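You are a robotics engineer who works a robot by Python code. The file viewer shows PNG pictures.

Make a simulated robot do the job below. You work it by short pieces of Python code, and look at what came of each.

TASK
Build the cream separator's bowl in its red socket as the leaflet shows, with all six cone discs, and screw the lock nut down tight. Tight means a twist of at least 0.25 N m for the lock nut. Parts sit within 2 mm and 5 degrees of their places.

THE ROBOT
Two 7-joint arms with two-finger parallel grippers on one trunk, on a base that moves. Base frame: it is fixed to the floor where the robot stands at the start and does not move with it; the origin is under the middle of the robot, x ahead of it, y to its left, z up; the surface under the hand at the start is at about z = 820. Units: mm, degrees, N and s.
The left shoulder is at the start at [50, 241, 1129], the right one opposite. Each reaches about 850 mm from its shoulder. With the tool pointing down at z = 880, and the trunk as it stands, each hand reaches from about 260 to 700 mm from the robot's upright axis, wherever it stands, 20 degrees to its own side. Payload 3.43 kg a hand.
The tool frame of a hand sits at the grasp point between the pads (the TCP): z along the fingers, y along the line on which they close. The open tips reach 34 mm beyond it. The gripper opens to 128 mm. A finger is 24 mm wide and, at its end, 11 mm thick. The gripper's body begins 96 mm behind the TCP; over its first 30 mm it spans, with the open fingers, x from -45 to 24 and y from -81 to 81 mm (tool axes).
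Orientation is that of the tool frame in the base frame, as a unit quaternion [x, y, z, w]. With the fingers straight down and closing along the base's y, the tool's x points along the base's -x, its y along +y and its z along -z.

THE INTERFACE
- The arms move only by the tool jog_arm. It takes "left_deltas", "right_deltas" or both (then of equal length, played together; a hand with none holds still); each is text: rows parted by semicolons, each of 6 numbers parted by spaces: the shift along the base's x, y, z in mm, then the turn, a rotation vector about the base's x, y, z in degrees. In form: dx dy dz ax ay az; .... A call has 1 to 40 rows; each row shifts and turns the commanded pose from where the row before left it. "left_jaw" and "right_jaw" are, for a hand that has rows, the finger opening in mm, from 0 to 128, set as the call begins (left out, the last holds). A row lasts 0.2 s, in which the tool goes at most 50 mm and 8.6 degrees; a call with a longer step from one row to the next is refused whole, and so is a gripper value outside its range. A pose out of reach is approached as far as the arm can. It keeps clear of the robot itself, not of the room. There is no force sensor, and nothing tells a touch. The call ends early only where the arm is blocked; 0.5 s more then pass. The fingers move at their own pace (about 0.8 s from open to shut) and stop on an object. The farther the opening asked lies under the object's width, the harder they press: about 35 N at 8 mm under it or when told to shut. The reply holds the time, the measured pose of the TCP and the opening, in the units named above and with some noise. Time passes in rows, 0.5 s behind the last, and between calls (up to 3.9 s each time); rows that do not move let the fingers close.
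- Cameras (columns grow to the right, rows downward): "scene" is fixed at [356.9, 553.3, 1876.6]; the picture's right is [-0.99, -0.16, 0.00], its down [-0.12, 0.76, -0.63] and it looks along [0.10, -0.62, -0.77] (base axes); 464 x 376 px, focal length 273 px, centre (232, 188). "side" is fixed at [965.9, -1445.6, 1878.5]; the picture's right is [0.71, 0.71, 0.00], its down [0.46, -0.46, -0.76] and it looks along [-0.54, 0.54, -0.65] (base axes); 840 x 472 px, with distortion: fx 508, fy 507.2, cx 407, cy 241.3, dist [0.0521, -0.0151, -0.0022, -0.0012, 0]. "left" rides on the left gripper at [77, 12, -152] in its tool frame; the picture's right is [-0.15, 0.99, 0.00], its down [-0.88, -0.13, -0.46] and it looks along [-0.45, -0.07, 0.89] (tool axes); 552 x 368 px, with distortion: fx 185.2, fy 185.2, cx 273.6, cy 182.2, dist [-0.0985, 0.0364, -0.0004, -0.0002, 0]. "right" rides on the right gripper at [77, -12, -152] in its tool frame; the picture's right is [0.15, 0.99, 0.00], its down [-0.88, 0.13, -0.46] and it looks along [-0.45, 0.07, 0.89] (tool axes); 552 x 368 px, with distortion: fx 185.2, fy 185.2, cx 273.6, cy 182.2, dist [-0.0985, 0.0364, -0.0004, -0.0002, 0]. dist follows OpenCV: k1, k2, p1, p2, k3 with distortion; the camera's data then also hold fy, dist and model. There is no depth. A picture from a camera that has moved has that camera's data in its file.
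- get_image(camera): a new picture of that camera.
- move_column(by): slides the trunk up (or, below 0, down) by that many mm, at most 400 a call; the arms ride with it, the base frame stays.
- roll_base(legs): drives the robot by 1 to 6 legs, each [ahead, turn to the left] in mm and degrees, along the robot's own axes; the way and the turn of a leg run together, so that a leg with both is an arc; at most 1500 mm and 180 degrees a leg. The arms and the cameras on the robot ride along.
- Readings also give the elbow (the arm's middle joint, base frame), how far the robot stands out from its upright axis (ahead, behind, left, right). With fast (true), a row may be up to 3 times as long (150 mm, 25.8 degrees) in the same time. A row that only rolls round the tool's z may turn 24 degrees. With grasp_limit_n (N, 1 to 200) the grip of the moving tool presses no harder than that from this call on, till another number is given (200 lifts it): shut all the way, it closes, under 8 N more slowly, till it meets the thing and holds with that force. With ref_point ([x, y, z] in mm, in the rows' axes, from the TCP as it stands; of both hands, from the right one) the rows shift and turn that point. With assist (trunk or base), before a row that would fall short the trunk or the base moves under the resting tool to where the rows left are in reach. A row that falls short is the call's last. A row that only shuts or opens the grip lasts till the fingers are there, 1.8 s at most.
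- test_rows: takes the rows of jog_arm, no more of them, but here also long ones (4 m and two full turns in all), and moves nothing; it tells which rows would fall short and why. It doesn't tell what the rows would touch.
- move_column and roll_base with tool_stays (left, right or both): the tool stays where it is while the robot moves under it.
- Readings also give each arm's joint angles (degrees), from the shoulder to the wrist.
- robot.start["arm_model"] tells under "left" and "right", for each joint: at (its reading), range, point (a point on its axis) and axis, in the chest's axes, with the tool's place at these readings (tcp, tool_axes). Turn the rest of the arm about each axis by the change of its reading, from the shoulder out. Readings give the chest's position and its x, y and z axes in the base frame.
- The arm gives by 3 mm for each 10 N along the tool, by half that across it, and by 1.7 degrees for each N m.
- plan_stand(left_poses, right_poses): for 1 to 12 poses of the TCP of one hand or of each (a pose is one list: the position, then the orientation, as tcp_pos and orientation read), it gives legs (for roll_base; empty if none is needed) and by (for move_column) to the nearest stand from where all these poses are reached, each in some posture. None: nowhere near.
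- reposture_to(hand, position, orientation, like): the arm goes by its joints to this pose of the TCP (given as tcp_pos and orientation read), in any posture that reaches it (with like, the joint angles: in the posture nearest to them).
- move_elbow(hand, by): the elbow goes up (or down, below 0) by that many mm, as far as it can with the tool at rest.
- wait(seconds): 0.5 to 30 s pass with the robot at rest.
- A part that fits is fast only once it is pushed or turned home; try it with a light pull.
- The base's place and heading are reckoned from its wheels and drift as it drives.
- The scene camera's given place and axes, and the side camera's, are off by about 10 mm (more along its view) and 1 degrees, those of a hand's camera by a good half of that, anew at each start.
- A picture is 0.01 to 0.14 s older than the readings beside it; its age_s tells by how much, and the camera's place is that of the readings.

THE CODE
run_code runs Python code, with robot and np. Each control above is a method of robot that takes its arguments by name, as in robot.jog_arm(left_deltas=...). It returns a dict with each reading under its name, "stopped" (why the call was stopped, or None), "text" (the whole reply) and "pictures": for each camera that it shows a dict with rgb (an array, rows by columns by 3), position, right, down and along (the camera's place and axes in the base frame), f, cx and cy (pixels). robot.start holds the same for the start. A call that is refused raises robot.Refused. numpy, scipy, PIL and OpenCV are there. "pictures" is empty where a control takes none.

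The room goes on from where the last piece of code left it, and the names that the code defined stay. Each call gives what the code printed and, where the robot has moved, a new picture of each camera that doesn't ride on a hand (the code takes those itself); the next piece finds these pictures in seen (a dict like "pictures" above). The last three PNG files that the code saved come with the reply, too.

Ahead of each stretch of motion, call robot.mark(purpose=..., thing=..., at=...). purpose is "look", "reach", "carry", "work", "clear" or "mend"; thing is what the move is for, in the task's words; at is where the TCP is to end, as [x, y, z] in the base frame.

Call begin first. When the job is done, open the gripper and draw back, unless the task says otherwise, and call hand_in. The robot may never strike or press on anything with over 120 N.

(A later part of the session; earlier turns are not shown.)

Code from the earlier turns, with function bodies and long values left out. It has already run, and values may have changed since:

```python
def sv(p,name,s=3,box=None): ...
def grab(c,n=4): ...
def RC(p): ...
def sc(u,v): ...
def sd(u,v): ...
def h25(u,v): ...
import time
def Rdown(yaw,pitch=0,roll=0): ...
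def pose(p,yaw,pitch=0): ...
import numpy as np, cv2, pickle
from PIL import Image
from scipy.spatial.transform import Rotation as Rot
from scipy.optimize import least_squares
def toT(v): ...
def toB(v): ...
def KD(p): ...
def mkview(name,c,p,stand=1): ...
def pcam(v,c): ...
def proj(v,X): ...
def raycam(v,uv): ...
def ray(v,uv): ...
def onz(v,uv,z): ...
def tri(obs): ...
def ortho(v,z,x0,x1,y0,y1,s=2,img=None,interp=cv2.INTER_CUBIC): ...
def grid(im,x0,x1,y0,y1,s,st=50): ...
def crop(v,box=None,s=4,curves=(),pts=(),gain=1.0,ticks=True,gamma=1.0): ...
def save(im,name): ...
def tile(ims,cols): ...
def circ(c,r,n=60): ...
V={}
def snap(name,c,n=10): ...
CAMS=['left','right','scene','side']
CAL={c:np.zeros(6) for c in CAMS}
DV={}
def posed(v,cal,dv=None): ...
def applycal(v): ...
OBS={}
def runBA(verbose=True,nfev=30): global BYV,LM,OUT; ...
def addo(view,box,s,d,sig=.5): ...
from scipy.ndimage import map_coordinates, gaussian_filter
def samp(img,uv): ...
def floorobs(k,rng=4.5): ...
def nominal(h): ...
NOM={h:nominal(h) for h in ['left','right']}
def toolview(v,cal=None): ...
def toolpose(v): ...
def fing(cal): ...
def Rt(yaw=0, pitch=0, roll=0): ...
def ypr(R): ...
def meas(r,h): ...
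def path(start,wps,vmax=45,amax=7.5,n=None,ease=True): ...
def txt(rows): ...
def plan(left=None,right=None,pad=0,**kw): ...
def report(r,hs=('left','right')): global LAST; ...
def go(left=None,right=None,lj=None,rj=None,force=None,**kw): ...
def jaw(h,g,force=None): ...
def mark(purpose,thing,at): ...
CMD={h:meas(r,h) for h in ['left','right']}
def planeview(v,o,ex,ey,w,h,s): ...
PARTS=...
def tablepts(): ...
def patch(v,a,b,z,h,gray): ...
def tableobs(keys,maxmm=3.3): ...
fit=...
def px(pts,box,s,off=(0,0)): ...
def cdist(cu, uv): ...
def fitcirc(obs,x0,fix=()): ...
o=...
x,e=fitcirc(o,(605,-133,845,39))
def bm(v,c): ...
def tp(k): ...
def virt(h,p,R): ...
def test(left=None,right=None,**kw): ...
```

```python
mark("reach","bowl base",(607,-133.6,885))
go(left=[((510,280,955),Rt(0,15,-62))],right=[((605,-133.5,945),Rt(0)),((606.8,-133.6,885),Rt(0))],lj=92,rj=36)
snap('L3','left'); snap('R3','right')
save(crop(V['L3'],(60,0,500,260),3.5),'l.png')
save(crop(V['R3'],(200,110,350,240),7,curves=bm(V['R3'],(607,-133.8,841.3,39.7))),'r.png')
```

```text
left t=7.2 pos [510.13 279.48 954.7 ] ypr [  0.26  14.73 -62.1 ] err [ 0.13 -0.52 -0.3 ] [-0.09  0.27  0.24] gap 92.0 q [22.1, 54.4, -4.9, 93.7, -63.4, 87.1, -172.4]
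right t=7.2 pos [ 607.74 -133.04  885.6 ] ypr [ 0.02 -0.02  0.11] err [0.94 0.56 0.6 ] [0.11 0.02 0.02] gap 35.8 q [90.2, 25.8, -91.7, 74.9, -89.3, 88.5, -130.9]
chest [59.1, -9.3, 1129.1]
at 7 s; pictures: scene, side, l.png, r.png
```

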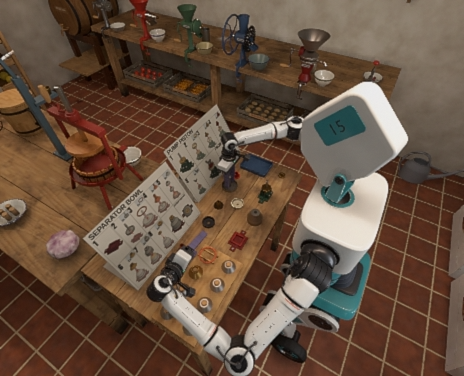

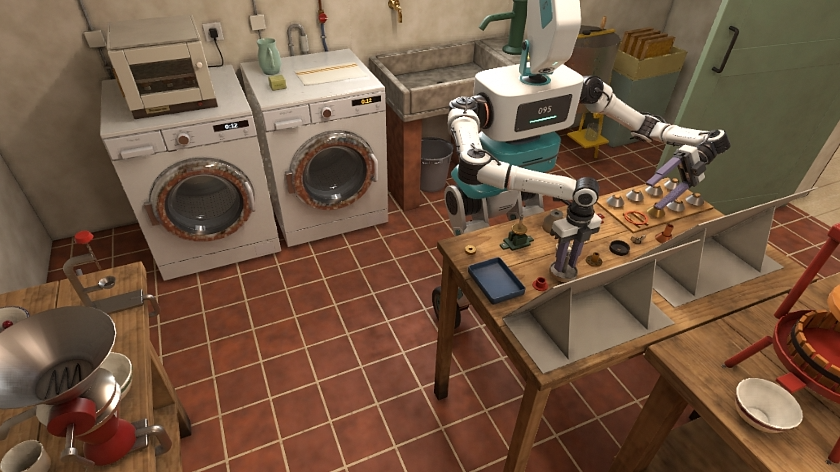

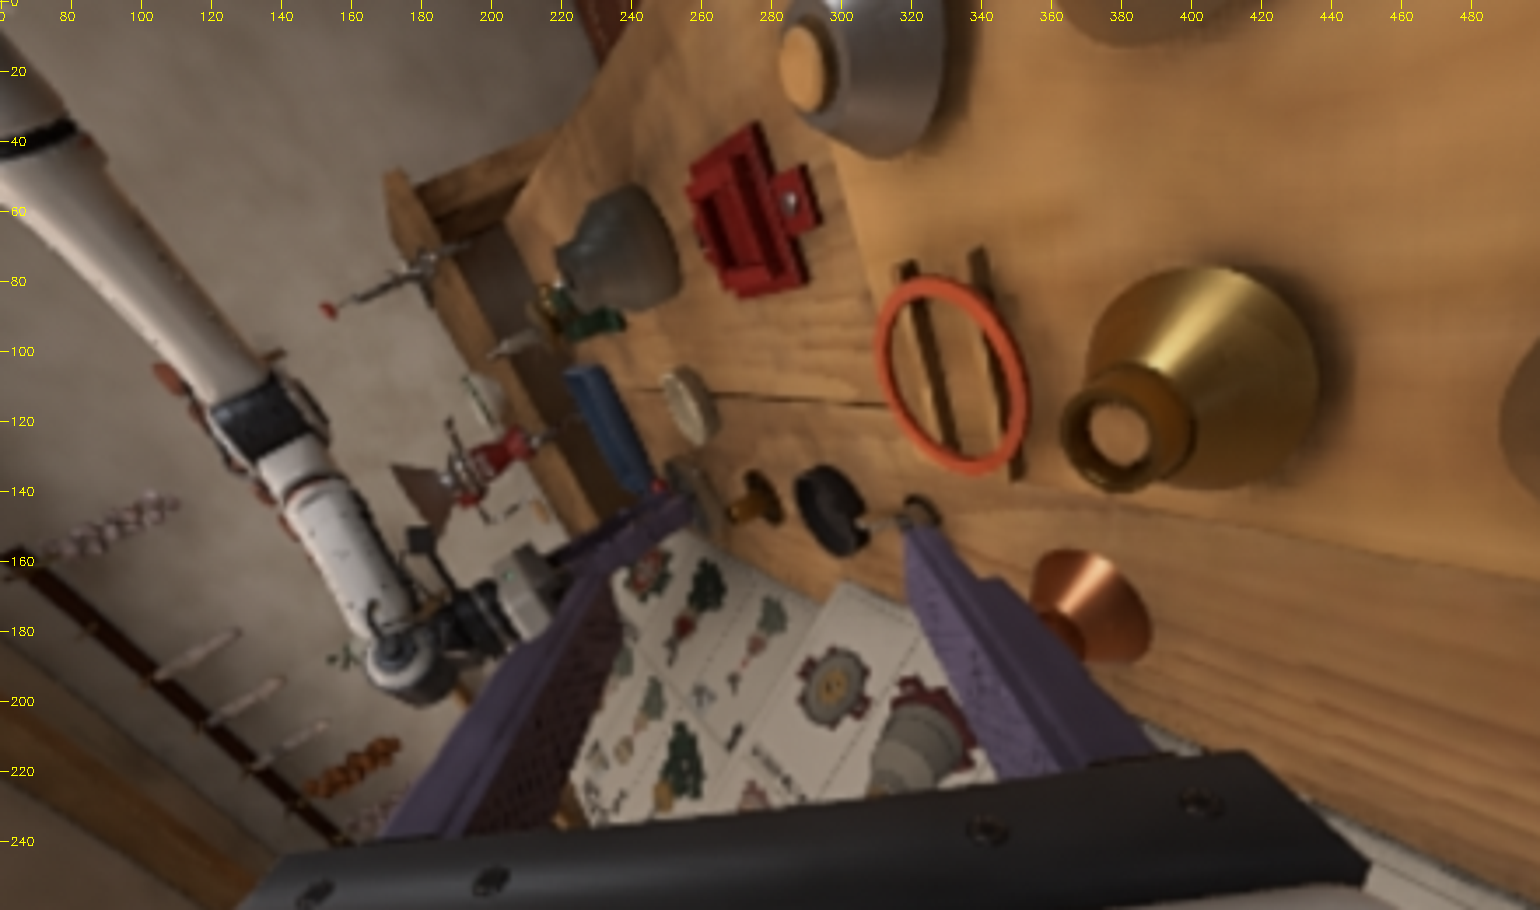

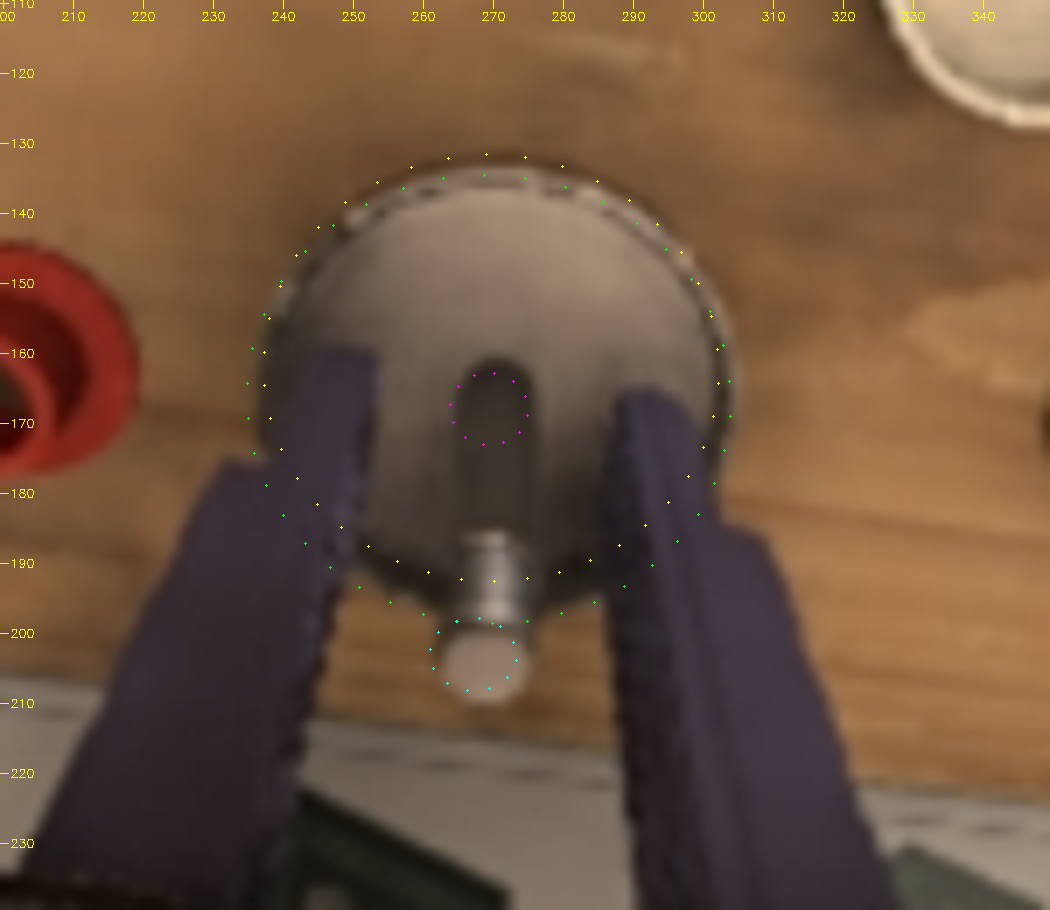

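```python
r=jaw('right',0)
snap('R3b','right')
mark("carry","bowl base",(419,111,1033))
go(right=[((606,-133,930),Rt(0)),((530,-20,1010),Rt(0)),((419,111,1033),Rt(0))],vmax=42)
snap('L4','left',20); snap('R4','right')
def rectview(v,c,half,s,up=(0,0,1)):
    # upright virtual view centred on point c, s px per mm at c
    d=np.array(c,float)-v['t']; d/=np.linalg.norm(d); ex=np.cross(d,up); ex/=np.linalg.norm(ex); ey=np.cross(d,ex)
    w=dict(v); dist=np.linalg.norm(np.array(c)-v['t']); hx,hy=half
    w['R']=np.array([ex,ey,d]); w['D']=np.zeros(5); w['K']=np.array([[s*dist,0,hx*s],[0,s*dist,hy*s],[0,0,1.]])
    w['rgb']=planeview(v,np.array(c)-hx*ex-hy*ey,ex,ey,2*hx,2*hy,s); return w
w=rectview(V['L4'],(419,111,985),(60,50),10)
save(crop(w,None,1,gamma=.7,ticks=False),'l.png')
save(crop(V['R4'],(150,40,450,240),5),'r.png')
```

```text
right t=8.0 pos [ 607.67 -132.85  885.5 ] ypr [ 0.02 -0.02  0.11] err [0.87 0.75 0.5 ] [0.11 0.02 0.02] gap 13.4 q [90.2, 25.8, -91.7, 74.9, -89.3, 88.5, -130.9]
chest [59.1, -9.2, 1129.1]
right t=10.5 pos [ 420.56  112.38 1033.7 ] ypr [-0.09 -0.13  0.09] err [1.56 1.38 0.7 ] [ 0.09  0.13 -0.09] gap 13.4 q [106.8, -4.6, -81.9, 83.1, -73.9, 98.3, -89.8]
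chest [59.3, -9.4, 1129.0]
at 10 s; pictures: scene, side, l.png, r.png
```

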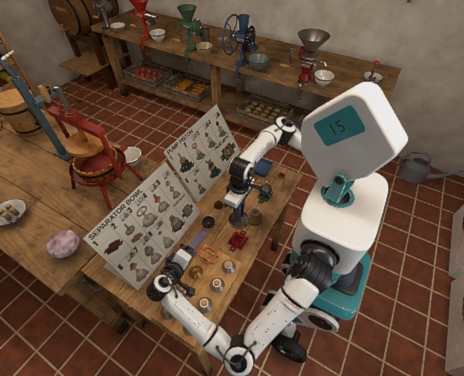

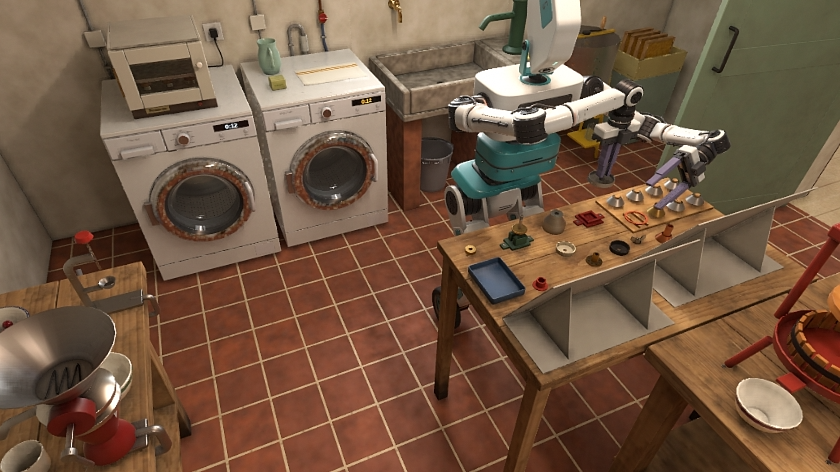

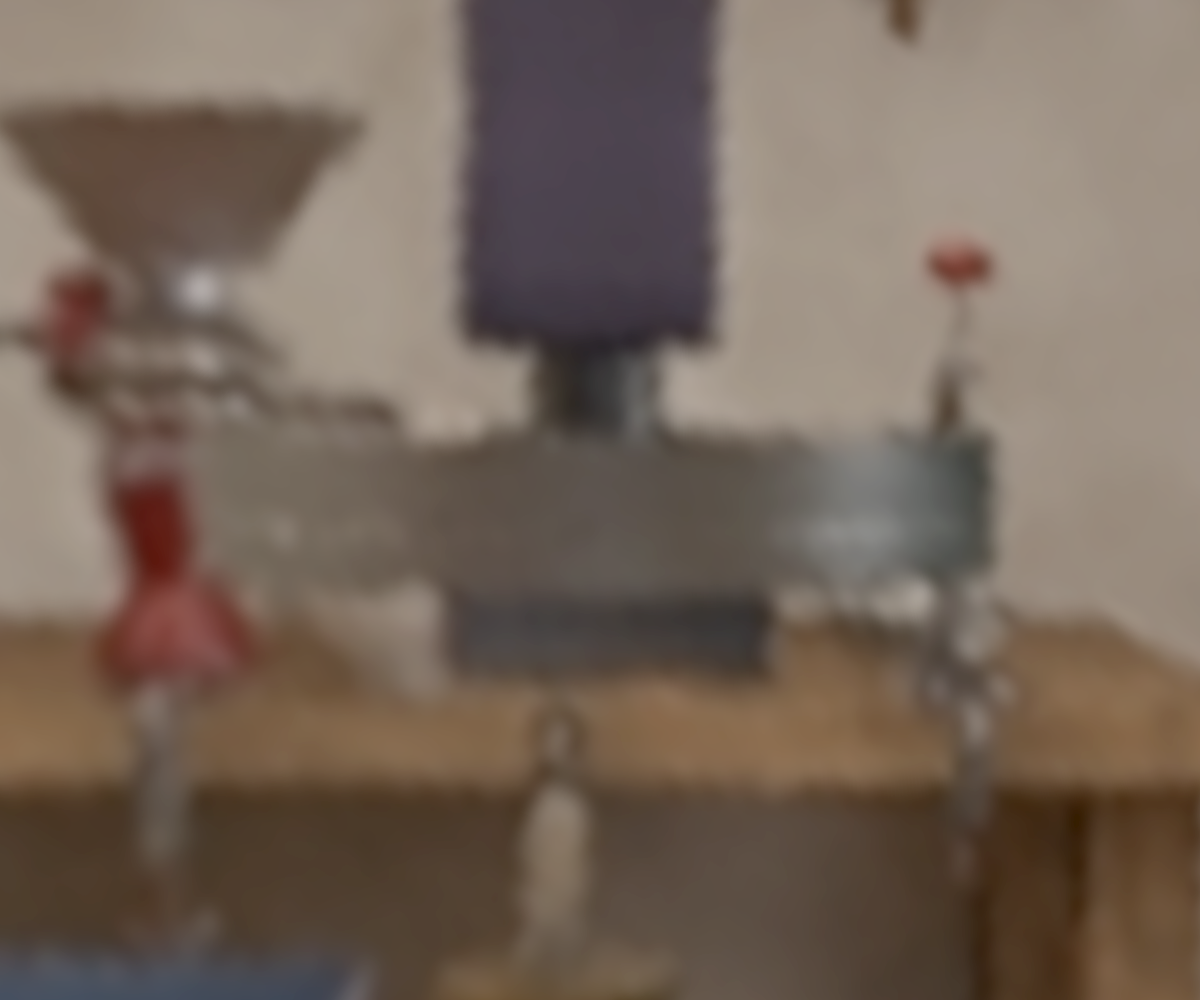

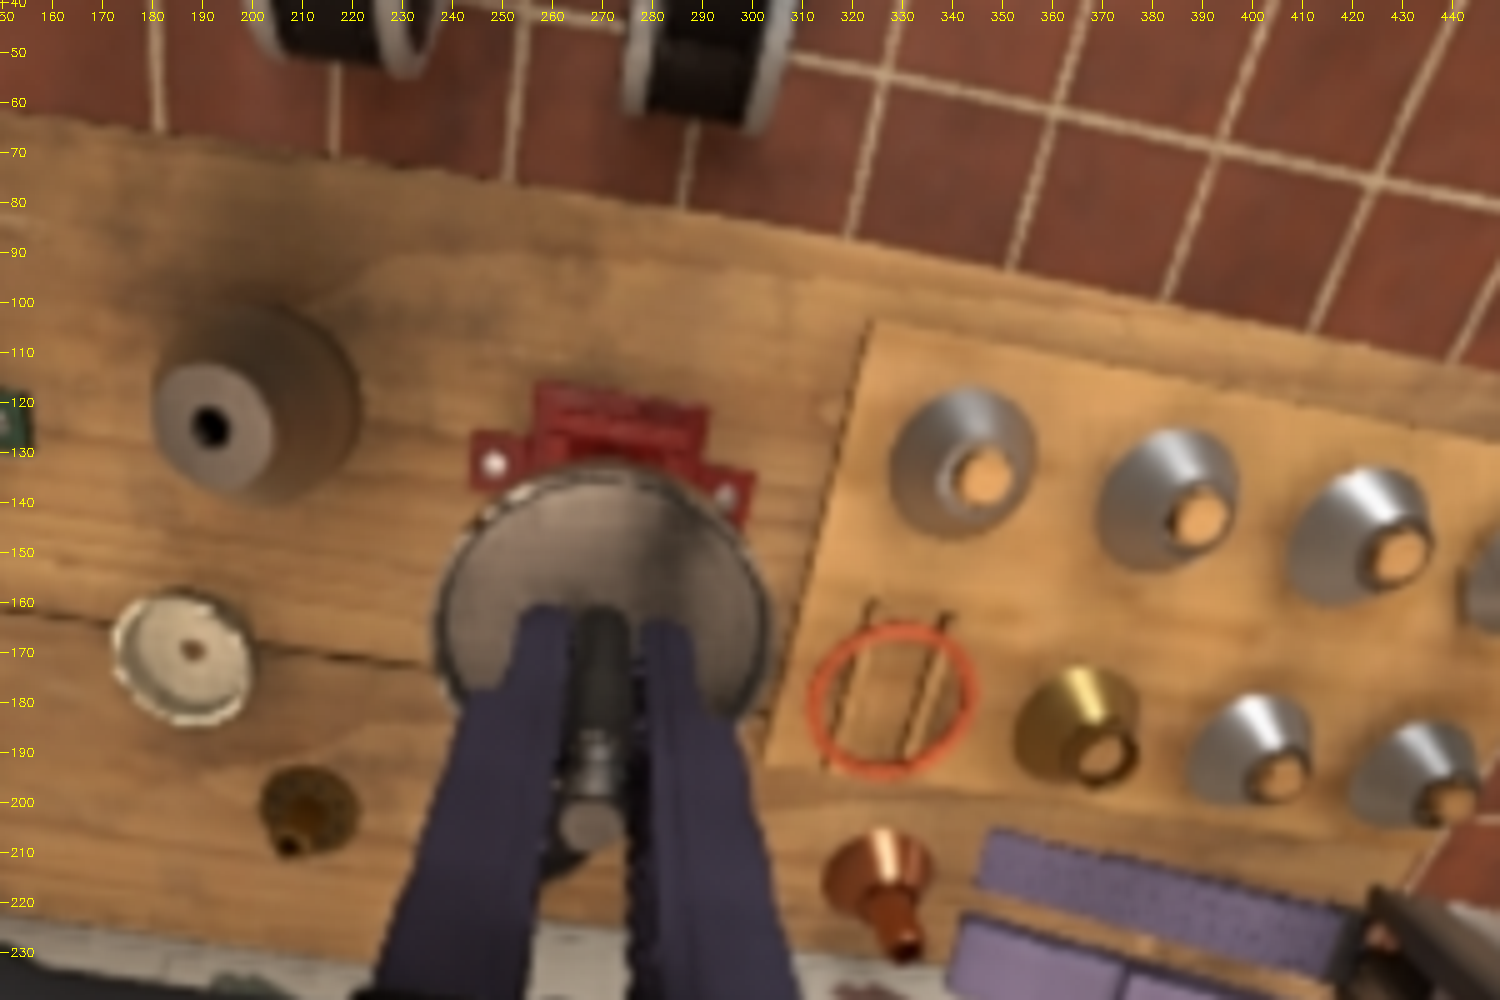

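```python
print(V['L3']['t'],V['L4']['t'])
c=(420,112,972)
w4=rectview(V['L4'],c,(45,16),16); v3=dict(V['L4']); v3['rgb']=V['L3']['rgb']; w3=rectview(v3,c,(45,16),16)
def stretch(im,lo,hi): return np.clip((im.astype(float)-lo)/(hi-lo)*255,0,255).astype(np.uint8)
save(tile([stretch(w4['rgb'],15,90),stretch(w3['rgb'],0,180),stretch(np.abs(w4['rgb'].astype(int)-w3['rgb']),0,60)],1),'l.png')
u=proj(V['L4'],(420,112,970)); print(u)
b=[int(u[0])-16,int(u[1])-16,int(u[0])+16,int(u[1])+16]
save(np.array(Image.fromarray(stretch(V['L4']['rgb'],15,100)).crop(b).resize((960,960),Image.NEAREST)),'o1.png')
B=(375,465,55,170)
save(tile([grid(ortho(V[k],830,*B,6),*B,6,10) for k in ['R2','L3','R1','L1']],2),'o2.png')
```

```text
[416.53 426.88 996.76] [417.68 425.82 996.98]
[193.3 101.7]
at 10 s; pictures: l.png, o1.png, o2.png
```

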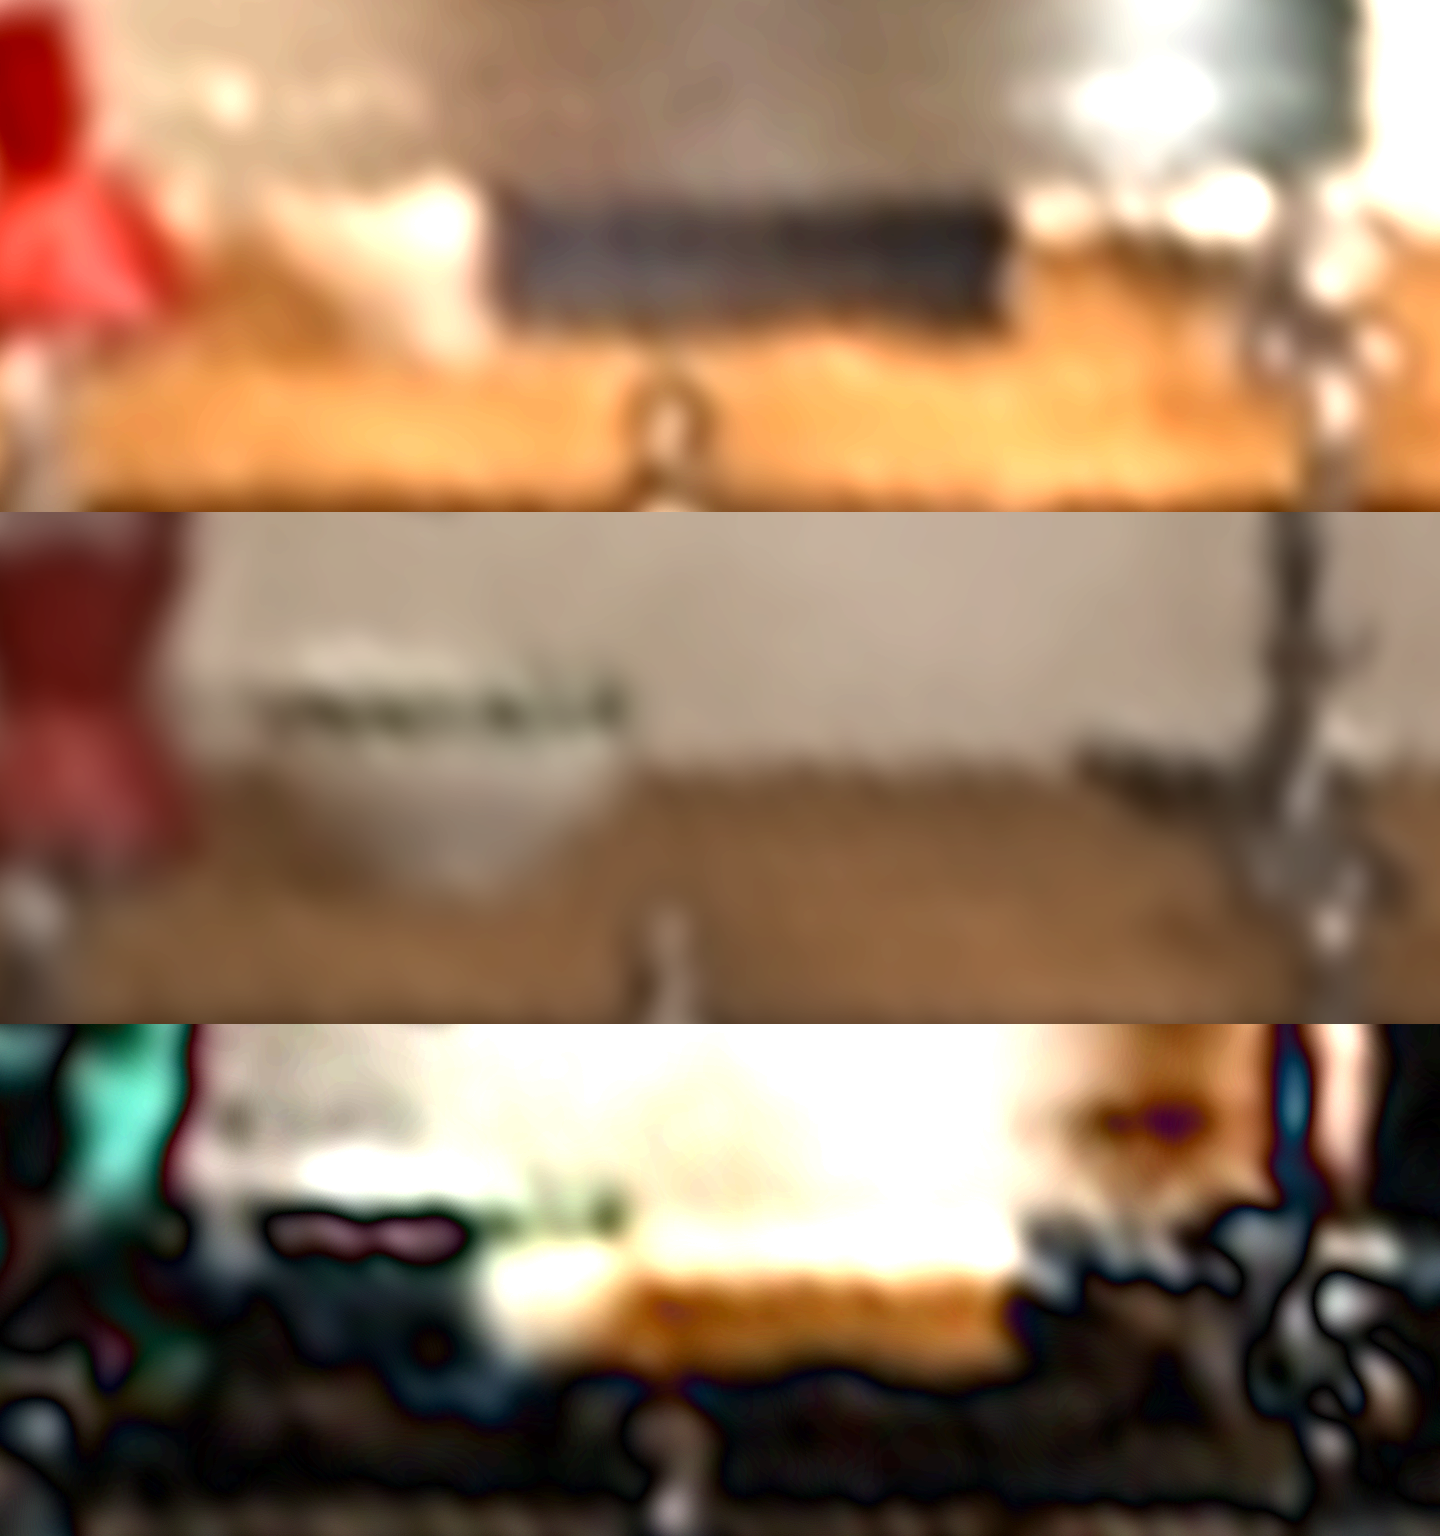

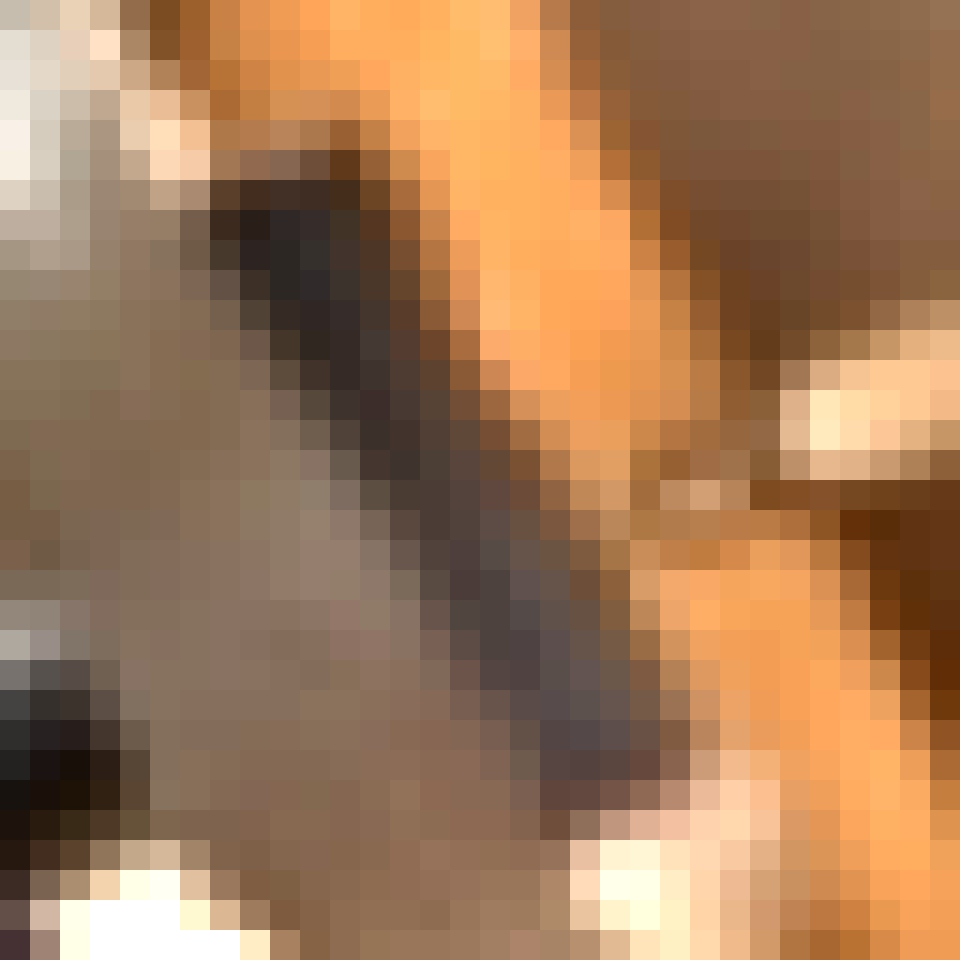

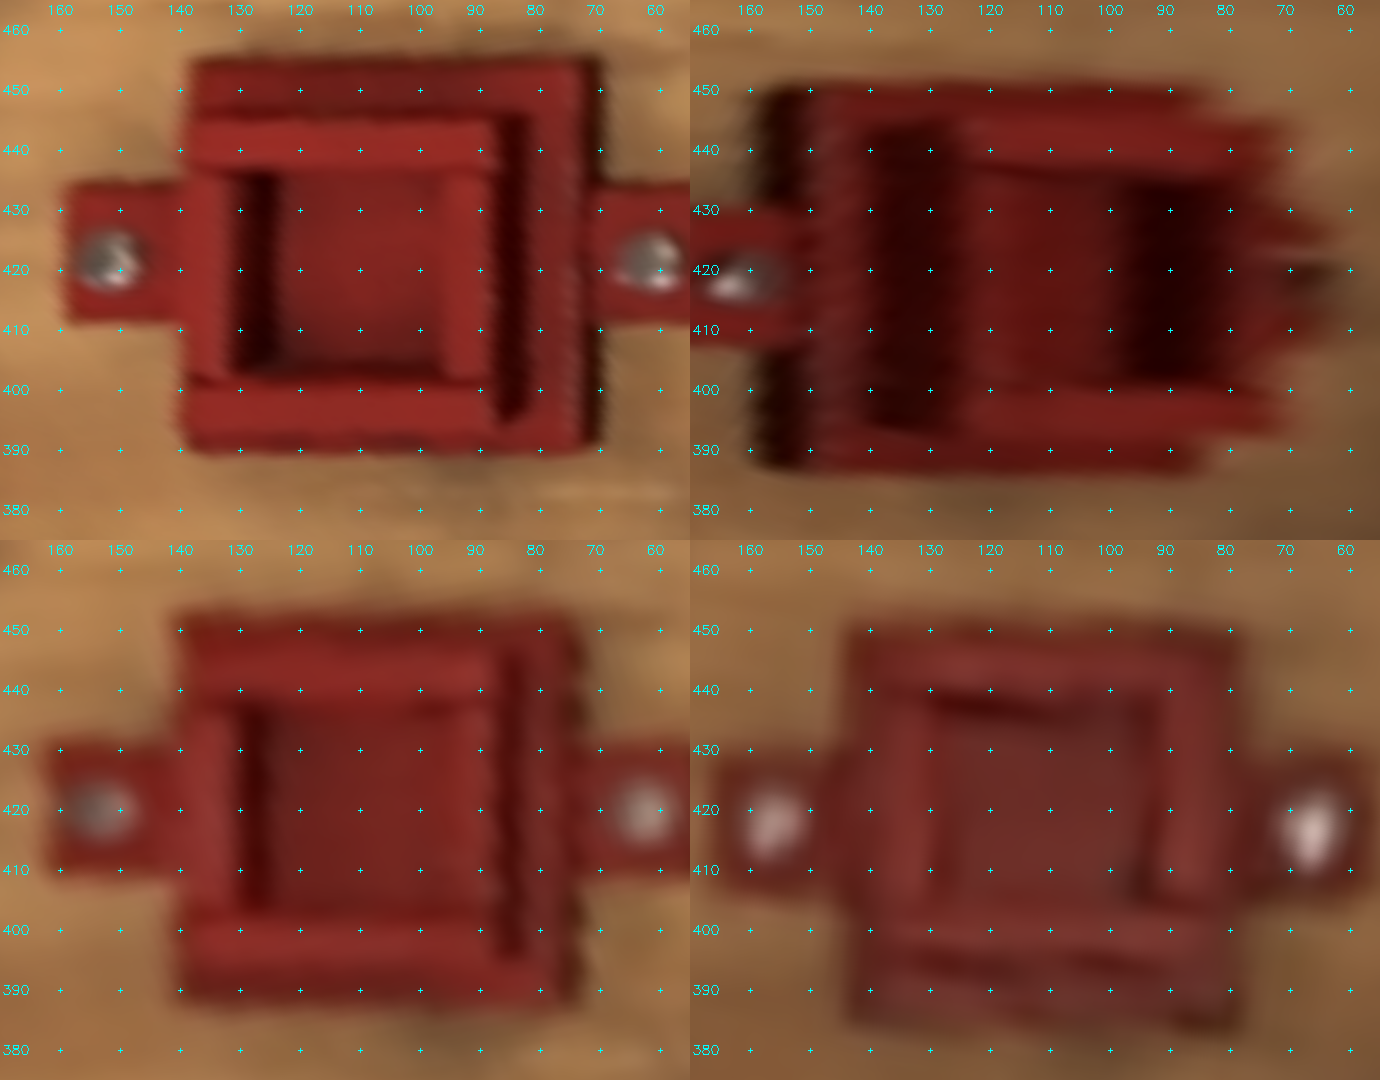

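```python
addo('R4',(150,40),5,dict(hoodtop=(210,427),screwR=(494,463),screwL=(726,494),white=(193,650),disttop=(907,945),peg1=(983,477),peg2=(1200,518),peg3=(1402,555),peg5=(1282,777),peg6=(1451,804),peg7=(1105,752)))
addo('L3',(60,0),3.5,dict(screwL=(792,203),peg1=(803,68),peg7=(1120,433)))
OBS['L4tmp']=[]
for k in ['L3']:
    pass
# L4 has the same table content as L3
for n in ['screwL','peg1','peg7']:
    OBS[n]=[o for o in OBS[n] if o[0]!='L4']+[('L4',o[1],o[2]) for o in OBS[n] if o[0]=='L3']
PARTS.append((607,-134,0))
for it in range(2):
    print([floorobs(k) for k in V if k not in('R3b',)]); print(tableobs([k for k in V if k not in('R3b',)]))
    runBA(verbose=it==1)
for k in LM:
    if not k.startswith('T_'): print(k,LM[k])
B=(375,465,55,170)
save(tile([grid(ortho(V[k],832,*B,6),*B,6,10) for k in ['R2','L3','R1','L1']],2),'o2.png')
```

```text
[176, 376, 339, 326, 201, 174, 42, 67, 0, 12, 1, 167]
76
[177, 376, 338, 325, 202, 175, 42, 67, 0, 11, 1, 167]
77
left [-0.27  0.99 -0.06 -0.31  3.35 -5.75] +- [0.05 0.06 0.06 0.3  0.36 0.63]
right [-0.23  0.24  0.25  5.07 -2.69 -3.11] +- [0.05 0.05 0.06 0.17 0.36 0.63]
scene [-1.14  0.19  0.17  0.13 -3.75  9.96] +- [0.06 0.05 0.05 1.42 1.64 1.53]
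side [ 0.04  0.4   0.77 10.12  3.12 -3.61] +- [0.03 0.05 0.04 1.78 1.2  1.48]
stand [0.91 0.35 0.31] +- [0.6  0.68 0.07]
zt [818.82] +- [0.63]
floor [109.5  -39.47  -0.21 199.68] +- [0.69 0.71 0.06 0.11]
tool [  24.06 -106.59   51.69   28.33   11.38   32.12] +- [1.22 1.23 1.1  0.61 0.25 0.58]
{'scene': (15, 0.45), 'side': (17, 0.32), 'L0': (18, 0.34), 'R0': (59, 0.15), 'L1': (31, 0.16), 'R1': (71, 0.11), 'R2': (37, 0.12), 'R4': (51, 0.13), 'L3': (12, 0.09), 'L4': (12, 0.07), 'R3': (26, 0.11), 'L2': (3, 0.17)}
{'scene': (177, 0.05), 'side': (376, 0.06), 'L0': (338, 0.05), 'L1': (325, 0.08), 'R0': (202, 0.05), 'R1': (175, 0.1), 'L2': (42, 0.08), 'R2': (67, 0.07), 'R3': (11, 0.13), 'R4': (167, 0.06)}
hoodtop [408.36 -24.19 879.53]
nut [ 408.58 -336.69  832.38]
screwL [418.92 157.28 825.  ]
screwR [419.13  64.92 825.37]
spindletop [ 605.22 -132.77  913.82]
disttop [592.24 269.06 872.61]
peg1 [389.08 240.47 861.21]
peg2 [389.71 326.42 860.58]
peg3 [390.01 411.27 861.4 ]
peg4 [389.94 495.26 861.63]
peg5 [489.1  410.26 862.08]
peg6 [490.1  494.28 862.19]
peg7 [490.31 326.39 863.77]
ring [490.17 240.3  839.17]
white [518.92 -59.62 822.35]
black [581.37  98.25 822.54]
pumptop [ 427.99 -178.67  929.42]
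at 10 s; pictures: o2.png
```

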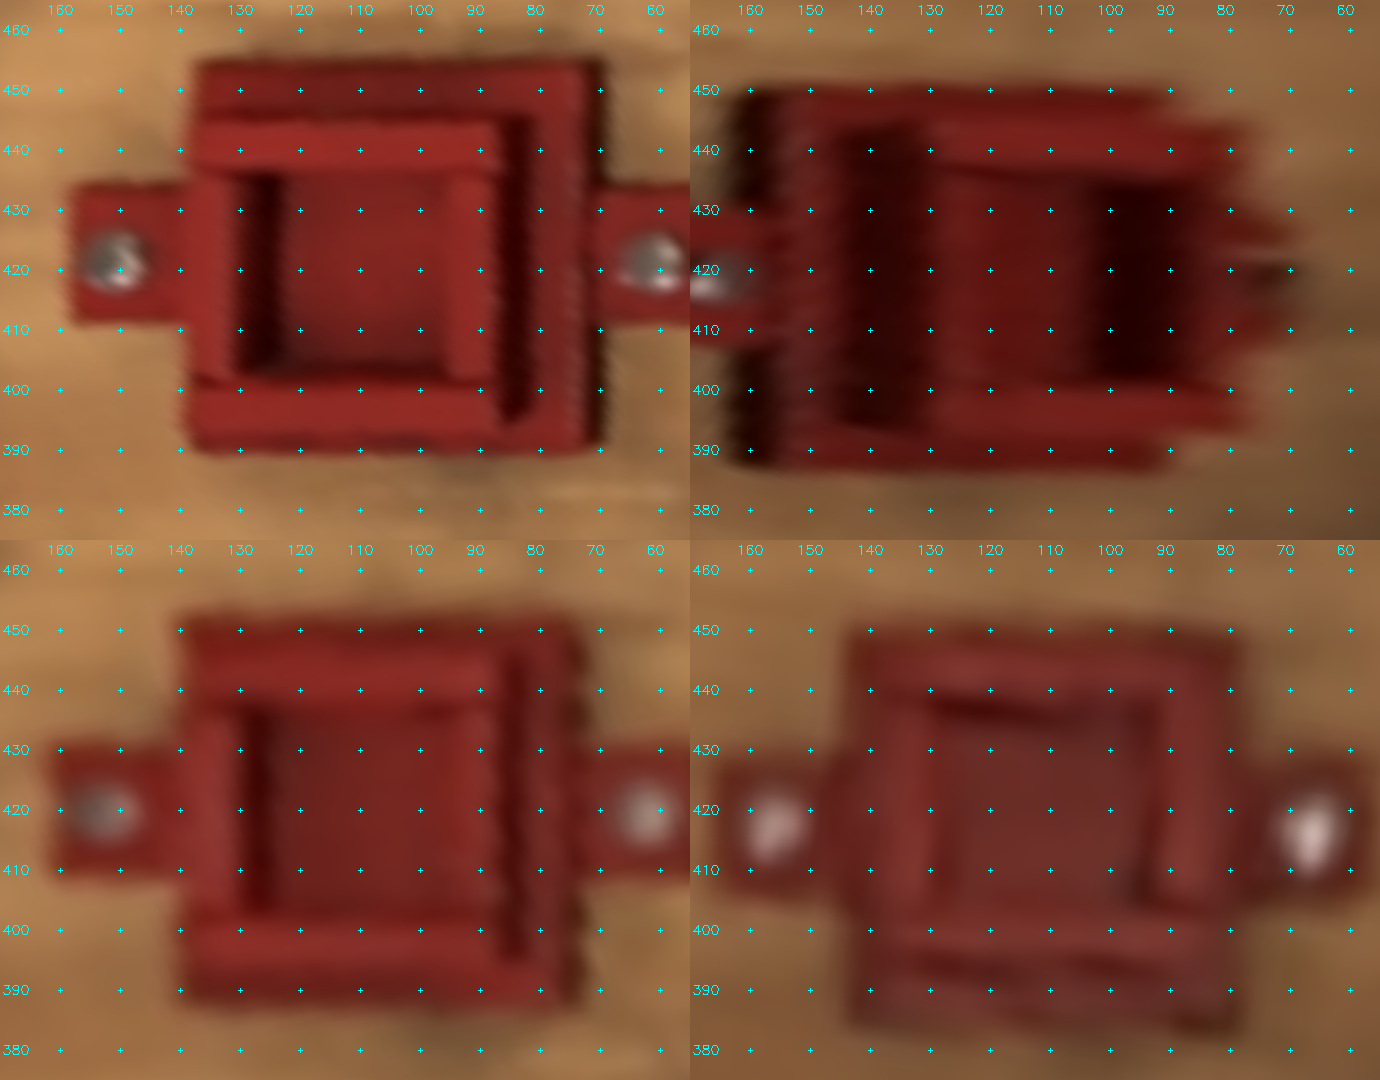

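```python
s=open('ba.py').read()
s=s.replace("CAL={c:np.zeros(6) for c in CAMS}; CAL['stand']=np.zeros(3); CAL['zt']=np.array([815.]); CAL['floor']=np.array([0.,0,0,200.])\nDV={}\n","")
s=s.replace("OBS={}   # name -> list of (view,uv,sigma)\nFLO={}   # view -> (uv array, axis array, index array)\nEXTRA=[]\n","""
def Kof(v,cal):
    K=v.setdefault('K0',v['K'].copy()).copy(); c=cal['K'+v['cam']]
    K[0,0]*=1+c[0]/100; K[1,1]*=1+c[0]/100; K[0,2]+=c[1]; K[1,2]+=c[2]; return K
def rayJ(v,uv):
    f=lambda c:raycam(dict(v,K=Kof(v,{'K'+v['cam']:c})),uv); c0=CAL['K'+v['cam']].copy(); r0=f(c0)
    return r0,np.stack([(f(c0+.1*e)-f(c0-.1*e))/.2 for e in np.eye(3)],-1),c0
def rayat(rj,c):
    d=rj[0]+rj[1]@(c-rj[2]); return d/np.linalg.norm(d,axis=1,keepdims=True)
""")
s=s.replace("v['R'],v['t']=posed(v,CAL,DV.get(v['name']))","v['R'],v['t']=posed(v,CAL,DV.get(v['name'])); v['K']=Kof(v,CAL)")
s=s.replace("rc={k:raycam(V[k],a[:,1:3])","rc={k:rayJ(V[k],a[:,1:3])").replace("rf={k:raycam(V[k],f[0])","rf={k:rayJ(V[k],f[0])")
s=s.replace("d=rc[k]@R","d=rayat(rc[k],cal['K'+V[k]['cam']])@R").replace("d=rf[k]@R","d=rayat(rf[k],cal['K'+V[k]['cam']])@R")
s=s.replace("e=pcam(V[k],(X","e=pcam(dict(V[k],K=Kof(V[k],cal)),(X")
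s=s.replace("r.append(cal[c]/s)","r.append(cal[c]/s); r.append(cal['K'+c]/[.5,1,1])")
s=s.replace("e=e/0.6;","e=e/0.25;")
open('ba2.py','w').write(s); exec(s)
for c in CAMS: CAL['K'+c]=np.zeros(3)
def toolview(v,cal=None):
    cal=cal or CAL; c=cal[v['cam']]; R0,t0=NOM[v['cam']]; K=Kof(v,cal)
    w=dict(v); w['K']=K; w['R']=Rot.from_rotvec(np.radians(c[:3])).as_matrix()@R0; w['t']=t0+c[3:]@R0
    return w
t0=time.time(); runBA(); print(time.time()-t0)
for k in LM:
    if not k.startswith('T_'): print(k,LM[k])
for k in DV: print(k,DV[k])
```

```text
left [-0.35  1.01 -0.07 -0.48  2.92 -5.63] +- [0.05 0.06 0.06 0.31 0.36 0.64]
right [-0.28  0.28  0.23  4.95 -3.15 -2.82] +- [0.04 0.04 0.06 0.18 0.36 0.64]
scene [-1.18  0.24  0.13 -1.53 -4.96  4.7 ] +- [0.1  0.05 0.05 1.47 1.51 4.82]
side [ 0.06  0.4   0.76  9.67  2.85 -2.44] +- [0.06 0.05 0.04 1.62 0.86 3.21]
stand [0.99 0.03 0.32] +- [0.58 0.66 0.06]
zt [818.79] +- [0.59]
floor [109.97 -37.4   -0.24 199.78] +- [0.65 0.71 0.06 0.13]
tool [  24.19 -106.16   51.73   28.35   11.39   32.34] +- [1.25 1.25 1.13 0.62 0.25 0.58]
Kleft [ 0.1  -0.41 -0.46] +- [0.06 0.09 0.11]
Kright [-0.02 -0.47 -0.52] +- [0.05 0.08 0.11]
Kscene [ 0.16 -0.47 -0.49] +- [0.2  0.25 0.58]
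Kside [-0.05 -0.53  0.23] +- [0.11 0.24 0.56]
{'scene': (15, 0.42), 'side': (17, 0.3), 'L0': (18, 0.35), 'R0': (59, 0.15), 'L1': (31, 0.16), 'R1': (71, 0.09), 'R2': (37, 0.12), 'R4': (51, 0.16), 'L3': (12, 0.09), 'L4': (12, 0.07), 'R3': (26, 0.11), 'L2': (3, 0.12)}
{'scene': (177, 0.05), 'side': (376, 0.05), 'L0': (338, 0.05), 'L1': (325, 0.06), 'R0': (202, 0.04), 'R1': (175, 0.06), 'L2': (42, 0.06), 'R2': (67, 0.04), 'R3': (11, 0.07), 'R4': (167, 0.05)}
4.016329526901245
hoodtop [408.39 -23.67 879.49]
nut [ 408.49 -335.82  832.7 ]
screwL [419.12 157.9  824.91]
screwR [419.25  65.54 825.37]
spindletop [ 605.12 -132.2   913.81]
disttop [592.61 269.83 872.33]
peg1 [389.22 240.97 861.2 ]
peg2 [389.97 327.2  860.14]
peg3 [390.37 412.28 860.81]
peg4 [390.4  496.54 861.05]
peg5 [489.6  411.33 861.57]
peg6 [490.68 495.59 861.54]
peg7 [490.22 326.67 863.94]
ring [490.5  241.17 839.15]
white [519.   -58.91 822.34]
black [581.57  99.03 822.49]
pumptop [ 427.91 -178.07  929.61]
L0 [-0.03 -0.02 -0.04  0.64 -0.47  0.08]
L1 [ 0.07  0.05 -0.01  0.93 -0.24  0.27]
R0 [-0.   -0.01  0.03 -0.62  0.47  0.57]
R1 [-0.07  0.04 -0.12 -0.43 -0.36 -0.63]
L2 [-0.04  0.04  0.07 -0.31 -0.22  0.13]
R2 [ 0.08 -0.05  0.04 -0.61  0.82 -0.82]
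L3 [-0.03 -0.01 -0.03  0.34 -0.02 -0.58]
R3 [-0.04 -0.03  0.07  0.83 -0.7   0.43]
L4 [-0.04  0.    0.03 -0.43  0.42 -0.2 ]
R4 [-0.    0.01 -0.01 -0.37  0.3   0.72]
at 10 s; pictures: none, as the robot has not moved
```

```python
s=open('ba2.py').read().replace("r.append(cal['K'+c]/[.5,1,1])","r.append((cal['K'+c]-[0,-.5,-.5])/[.01,.02,.02])"); open('ba2.py','w').write(s); exec(s)
runBA(verbose=False)
print(tp('R4'),CMD['right'][0])
mark("carry","bowl base",(418.5,110.5,892))
go(right=[((418.5,110.5,1023),Rt(-5))])
snap('L5','left',30); snap('R5','right')
c=(419,111,968)
w4=rectview(V['L4'],(419,111,978),(45,22),16); w5=rectview(V['L5'],c,(45,22),16)
save(tile([stretch(w4['rgb'],15,130),stretch(w5['rgb'],15,130)],1),'l.png')
```

```text
(array([ 419.88,  110.92, 1033.77]), array([-0.04, -0.01,  0.08])) [ 419.  111. 1033.]
right t=11.2 pos [ 420.52  111.08 1022.9 ] ypr [-5.01 -0.14  0.09] err [ 2.02  0.58 -0.1 ] [ 0.1   0.13 -0.02] gap 13.4 q [106.2, -4.4, -83.0, 84.1, -74.3, 97.1, -84.5]
chest [59.3, -9.3, 1129.0]
at 11 s; pictures: scene, side, l.png
```

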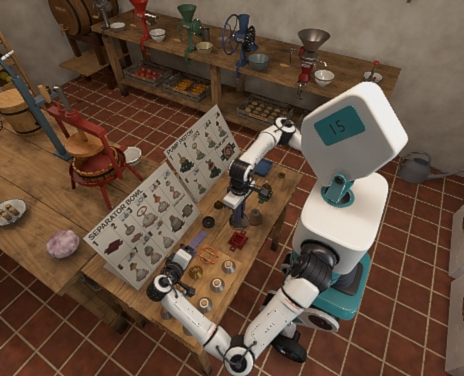

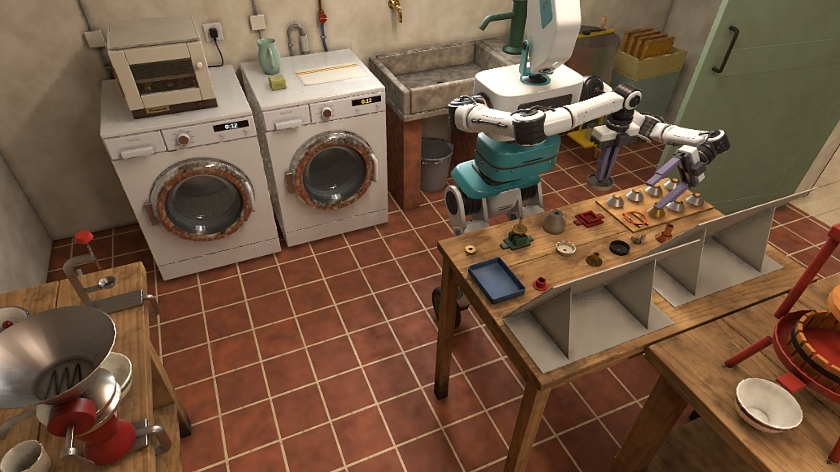

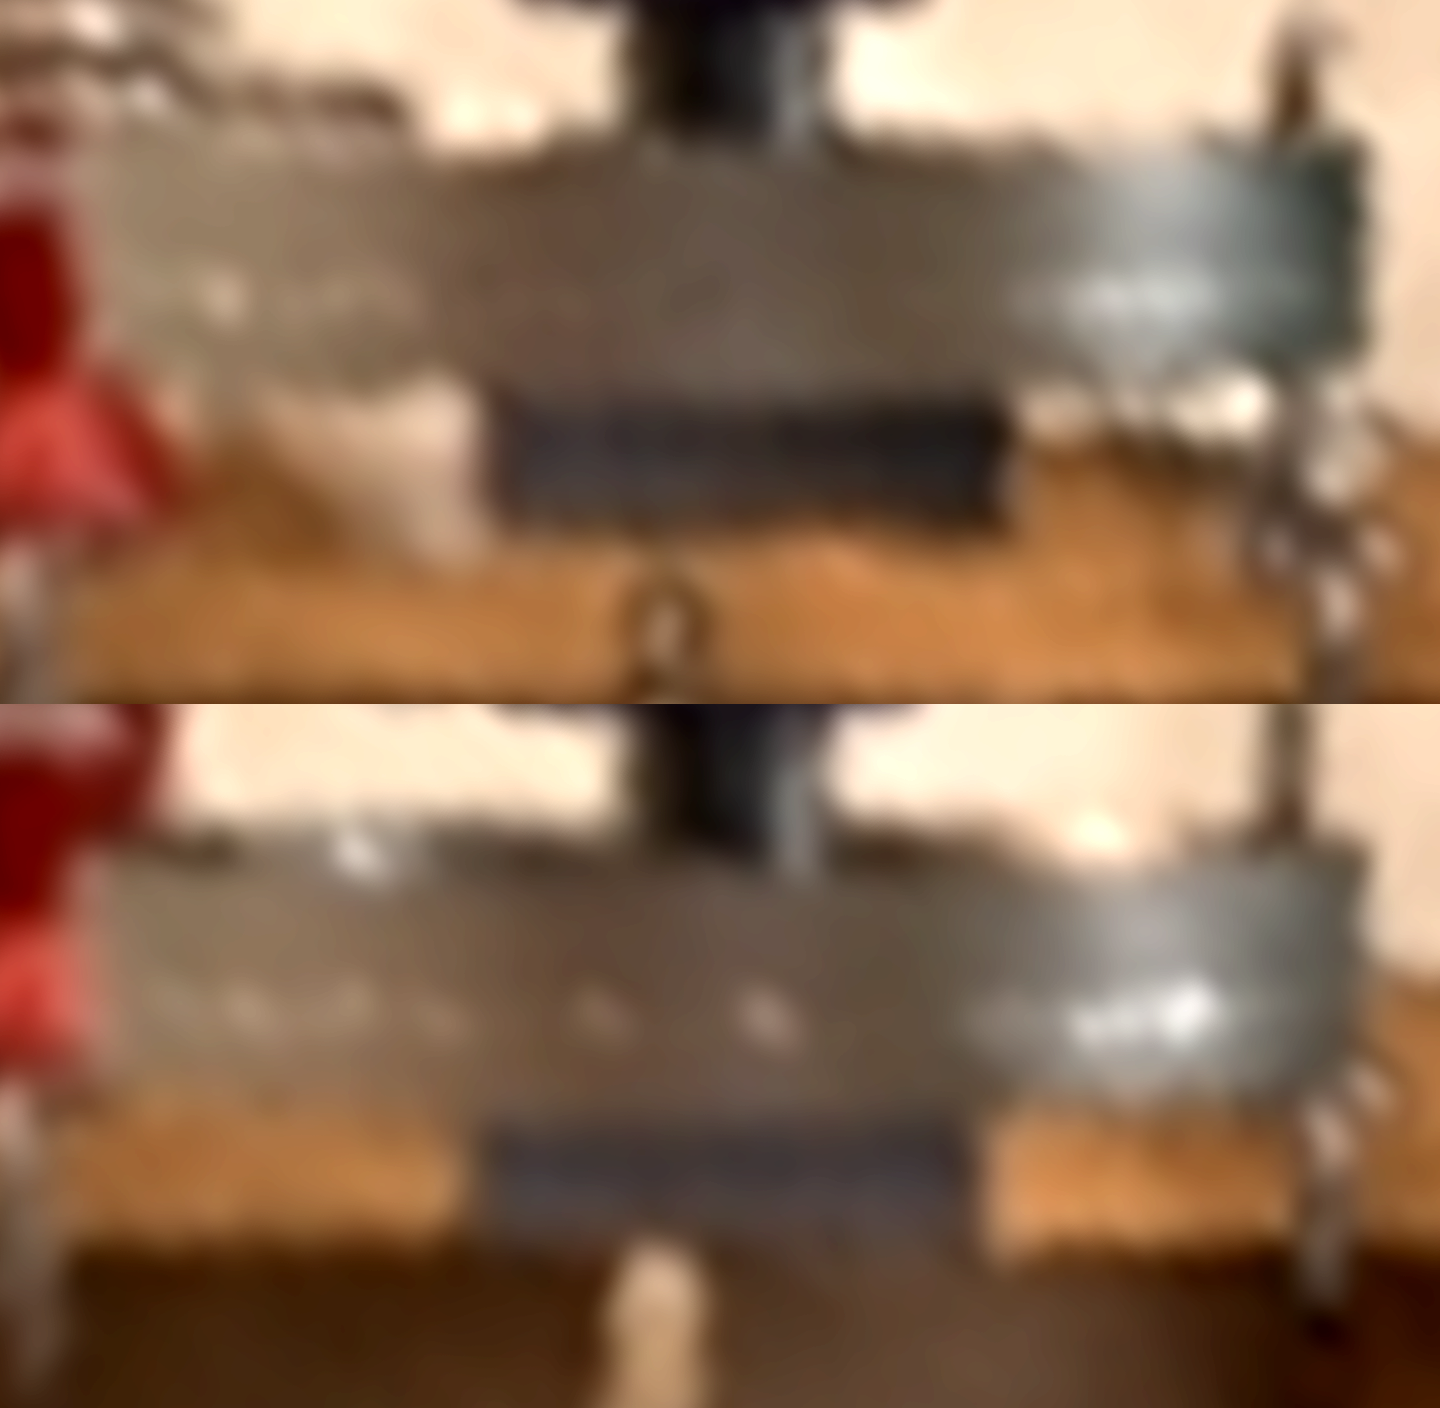

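```python
edge = r'''
def edgepts(v,cu,rng=2.5,mask=None,chan=None,sign=0,minstr=4,closed=True):
    # search the strongest edge along the normals of image curve cu; returns points, strength, ok
    img=v['rgb'].astype(np.float32)
    if chan is not None: img=(img@np.array(chan,np.float32))[...,None]
    tg=(np.roll(cu,-1,0)-np.roll(cu,1,0)) if closed else np.gradient(cu,axis=0)
    tg/=np.linalg.norm(tg,axis=1,keepdims=True); n=np.c_[tg[:,1],-tg[:,0]]
    if ((cu-cu.mean(0))*n).sum()<0: n=-n
    s=np.arange(-rng-.75,rng+.76,.125); tt=np.array([-.7,0,.7])
    uv=cu[:,None,None,:]+s[None,:,None,None]*n[:,None,None,:]+tt[None,None,:,None]*tg[:,None,None,:]
    u=uv.reshape(-1,2); pr=np.stack([map_coordinates(img[...,i],[u[:,1],u[:,0]],order=3,mode='nearest') for i in range(img.shape[2])],-1).reshape(*uv.shape[:3],-1).mean(2)
    g=pr[:,8:]-pr[:,:-8]; sc_=s[4:-4]
    m=np.linalg.norm(g,axis=2) if sign==0 else sign*g[...,0]
    j=m.argmax(1); st=m[np.arange(len(j)),j]; ok=(j>0)&(j<m.shape[1]-1)&(st>minstr)
    if mask is not None: ok&=mask
    return cu+n*sc_[j][:,None],st,ok
def angmask(n,*rs):
    a=np.arange(n)*360/n; m=np.zeros(n,bool)
    for lo,hi in rs: m|=((a-lo)%360)<=((hi-lo)%360 or 360)
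    return m
def autocirc(views,x0,fix=(),rng=2.5,n=72,iters=3,**kw):
    # views: list of (view, angle ranges or None)
    x=np.array(x0,float)
    for it in range(iters):
        o=[]
        for v,rs in views:
            p,st,ok=edgepts(v,proj(v,circ(x[:3],x[3],n)),rng if it==0 else min(rng,1.5),None if rs is None else angmask(n,*rs),**kw); o.append((v,p[ok]))
        x,e=fitcirc(o,x,fix)
    return x,e,o
def showc(v,cs,s=8,pts=(),pad=10,gamma=.8):
    cur=[proj(v,circ(c[:3],c[3],48)) for c in cs]; a=np.concatenate(cur); lo=a.min(0)-pad; hi=a.max(0)+pad
    return crop(v,(lo[0],lo[1],hi[0],hi[1]),s,curves=cur,pts=pts,gamma=gamma)
'''
open('edge.py','w').write(edge); exec(edge)
def update(keys=None,verbose=False):
    ks=[k for k in V if not k.endswith('b')]
    for k in (keys or ks): floorobs(k)
    tableobs(ks); runBA(verbose=verbose)
update(['L5','R5'])
print(tp('R5'))
tv=toolview(V['R5'])
x,e,o=autocirc([(tv,[(-85,85)])],(0.5,0,42.5,39.7),fix=(2,),rng=2); print(x,e)
x2,e,o2=autocirc([(tv,None)],(0.5,0,-29.5,4.8),fix=(2,),rng=2,n=24); print(x2,e)
save(showc(tv,[x,x2],10,pts=o[0][1]),'r.png')
B=(375,465,45,180)
save(tile([grid(ortho(V[k],z,*B,6),*B,6,10) for k,z in [('L5',835),('R5',825)]],1),'o2.png')
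```

```text
(array([ 419.6 ,  110.68, 1023.44]), array([-5.02, -0.11,  0.13]))
[ 3.06  0.01 42.5  37.51] 0.6246813492336268
[ -1.35   0.25 -29.5    5.18] 0.373284272567922
at 11 s; pictures: r.png, o2.png
```

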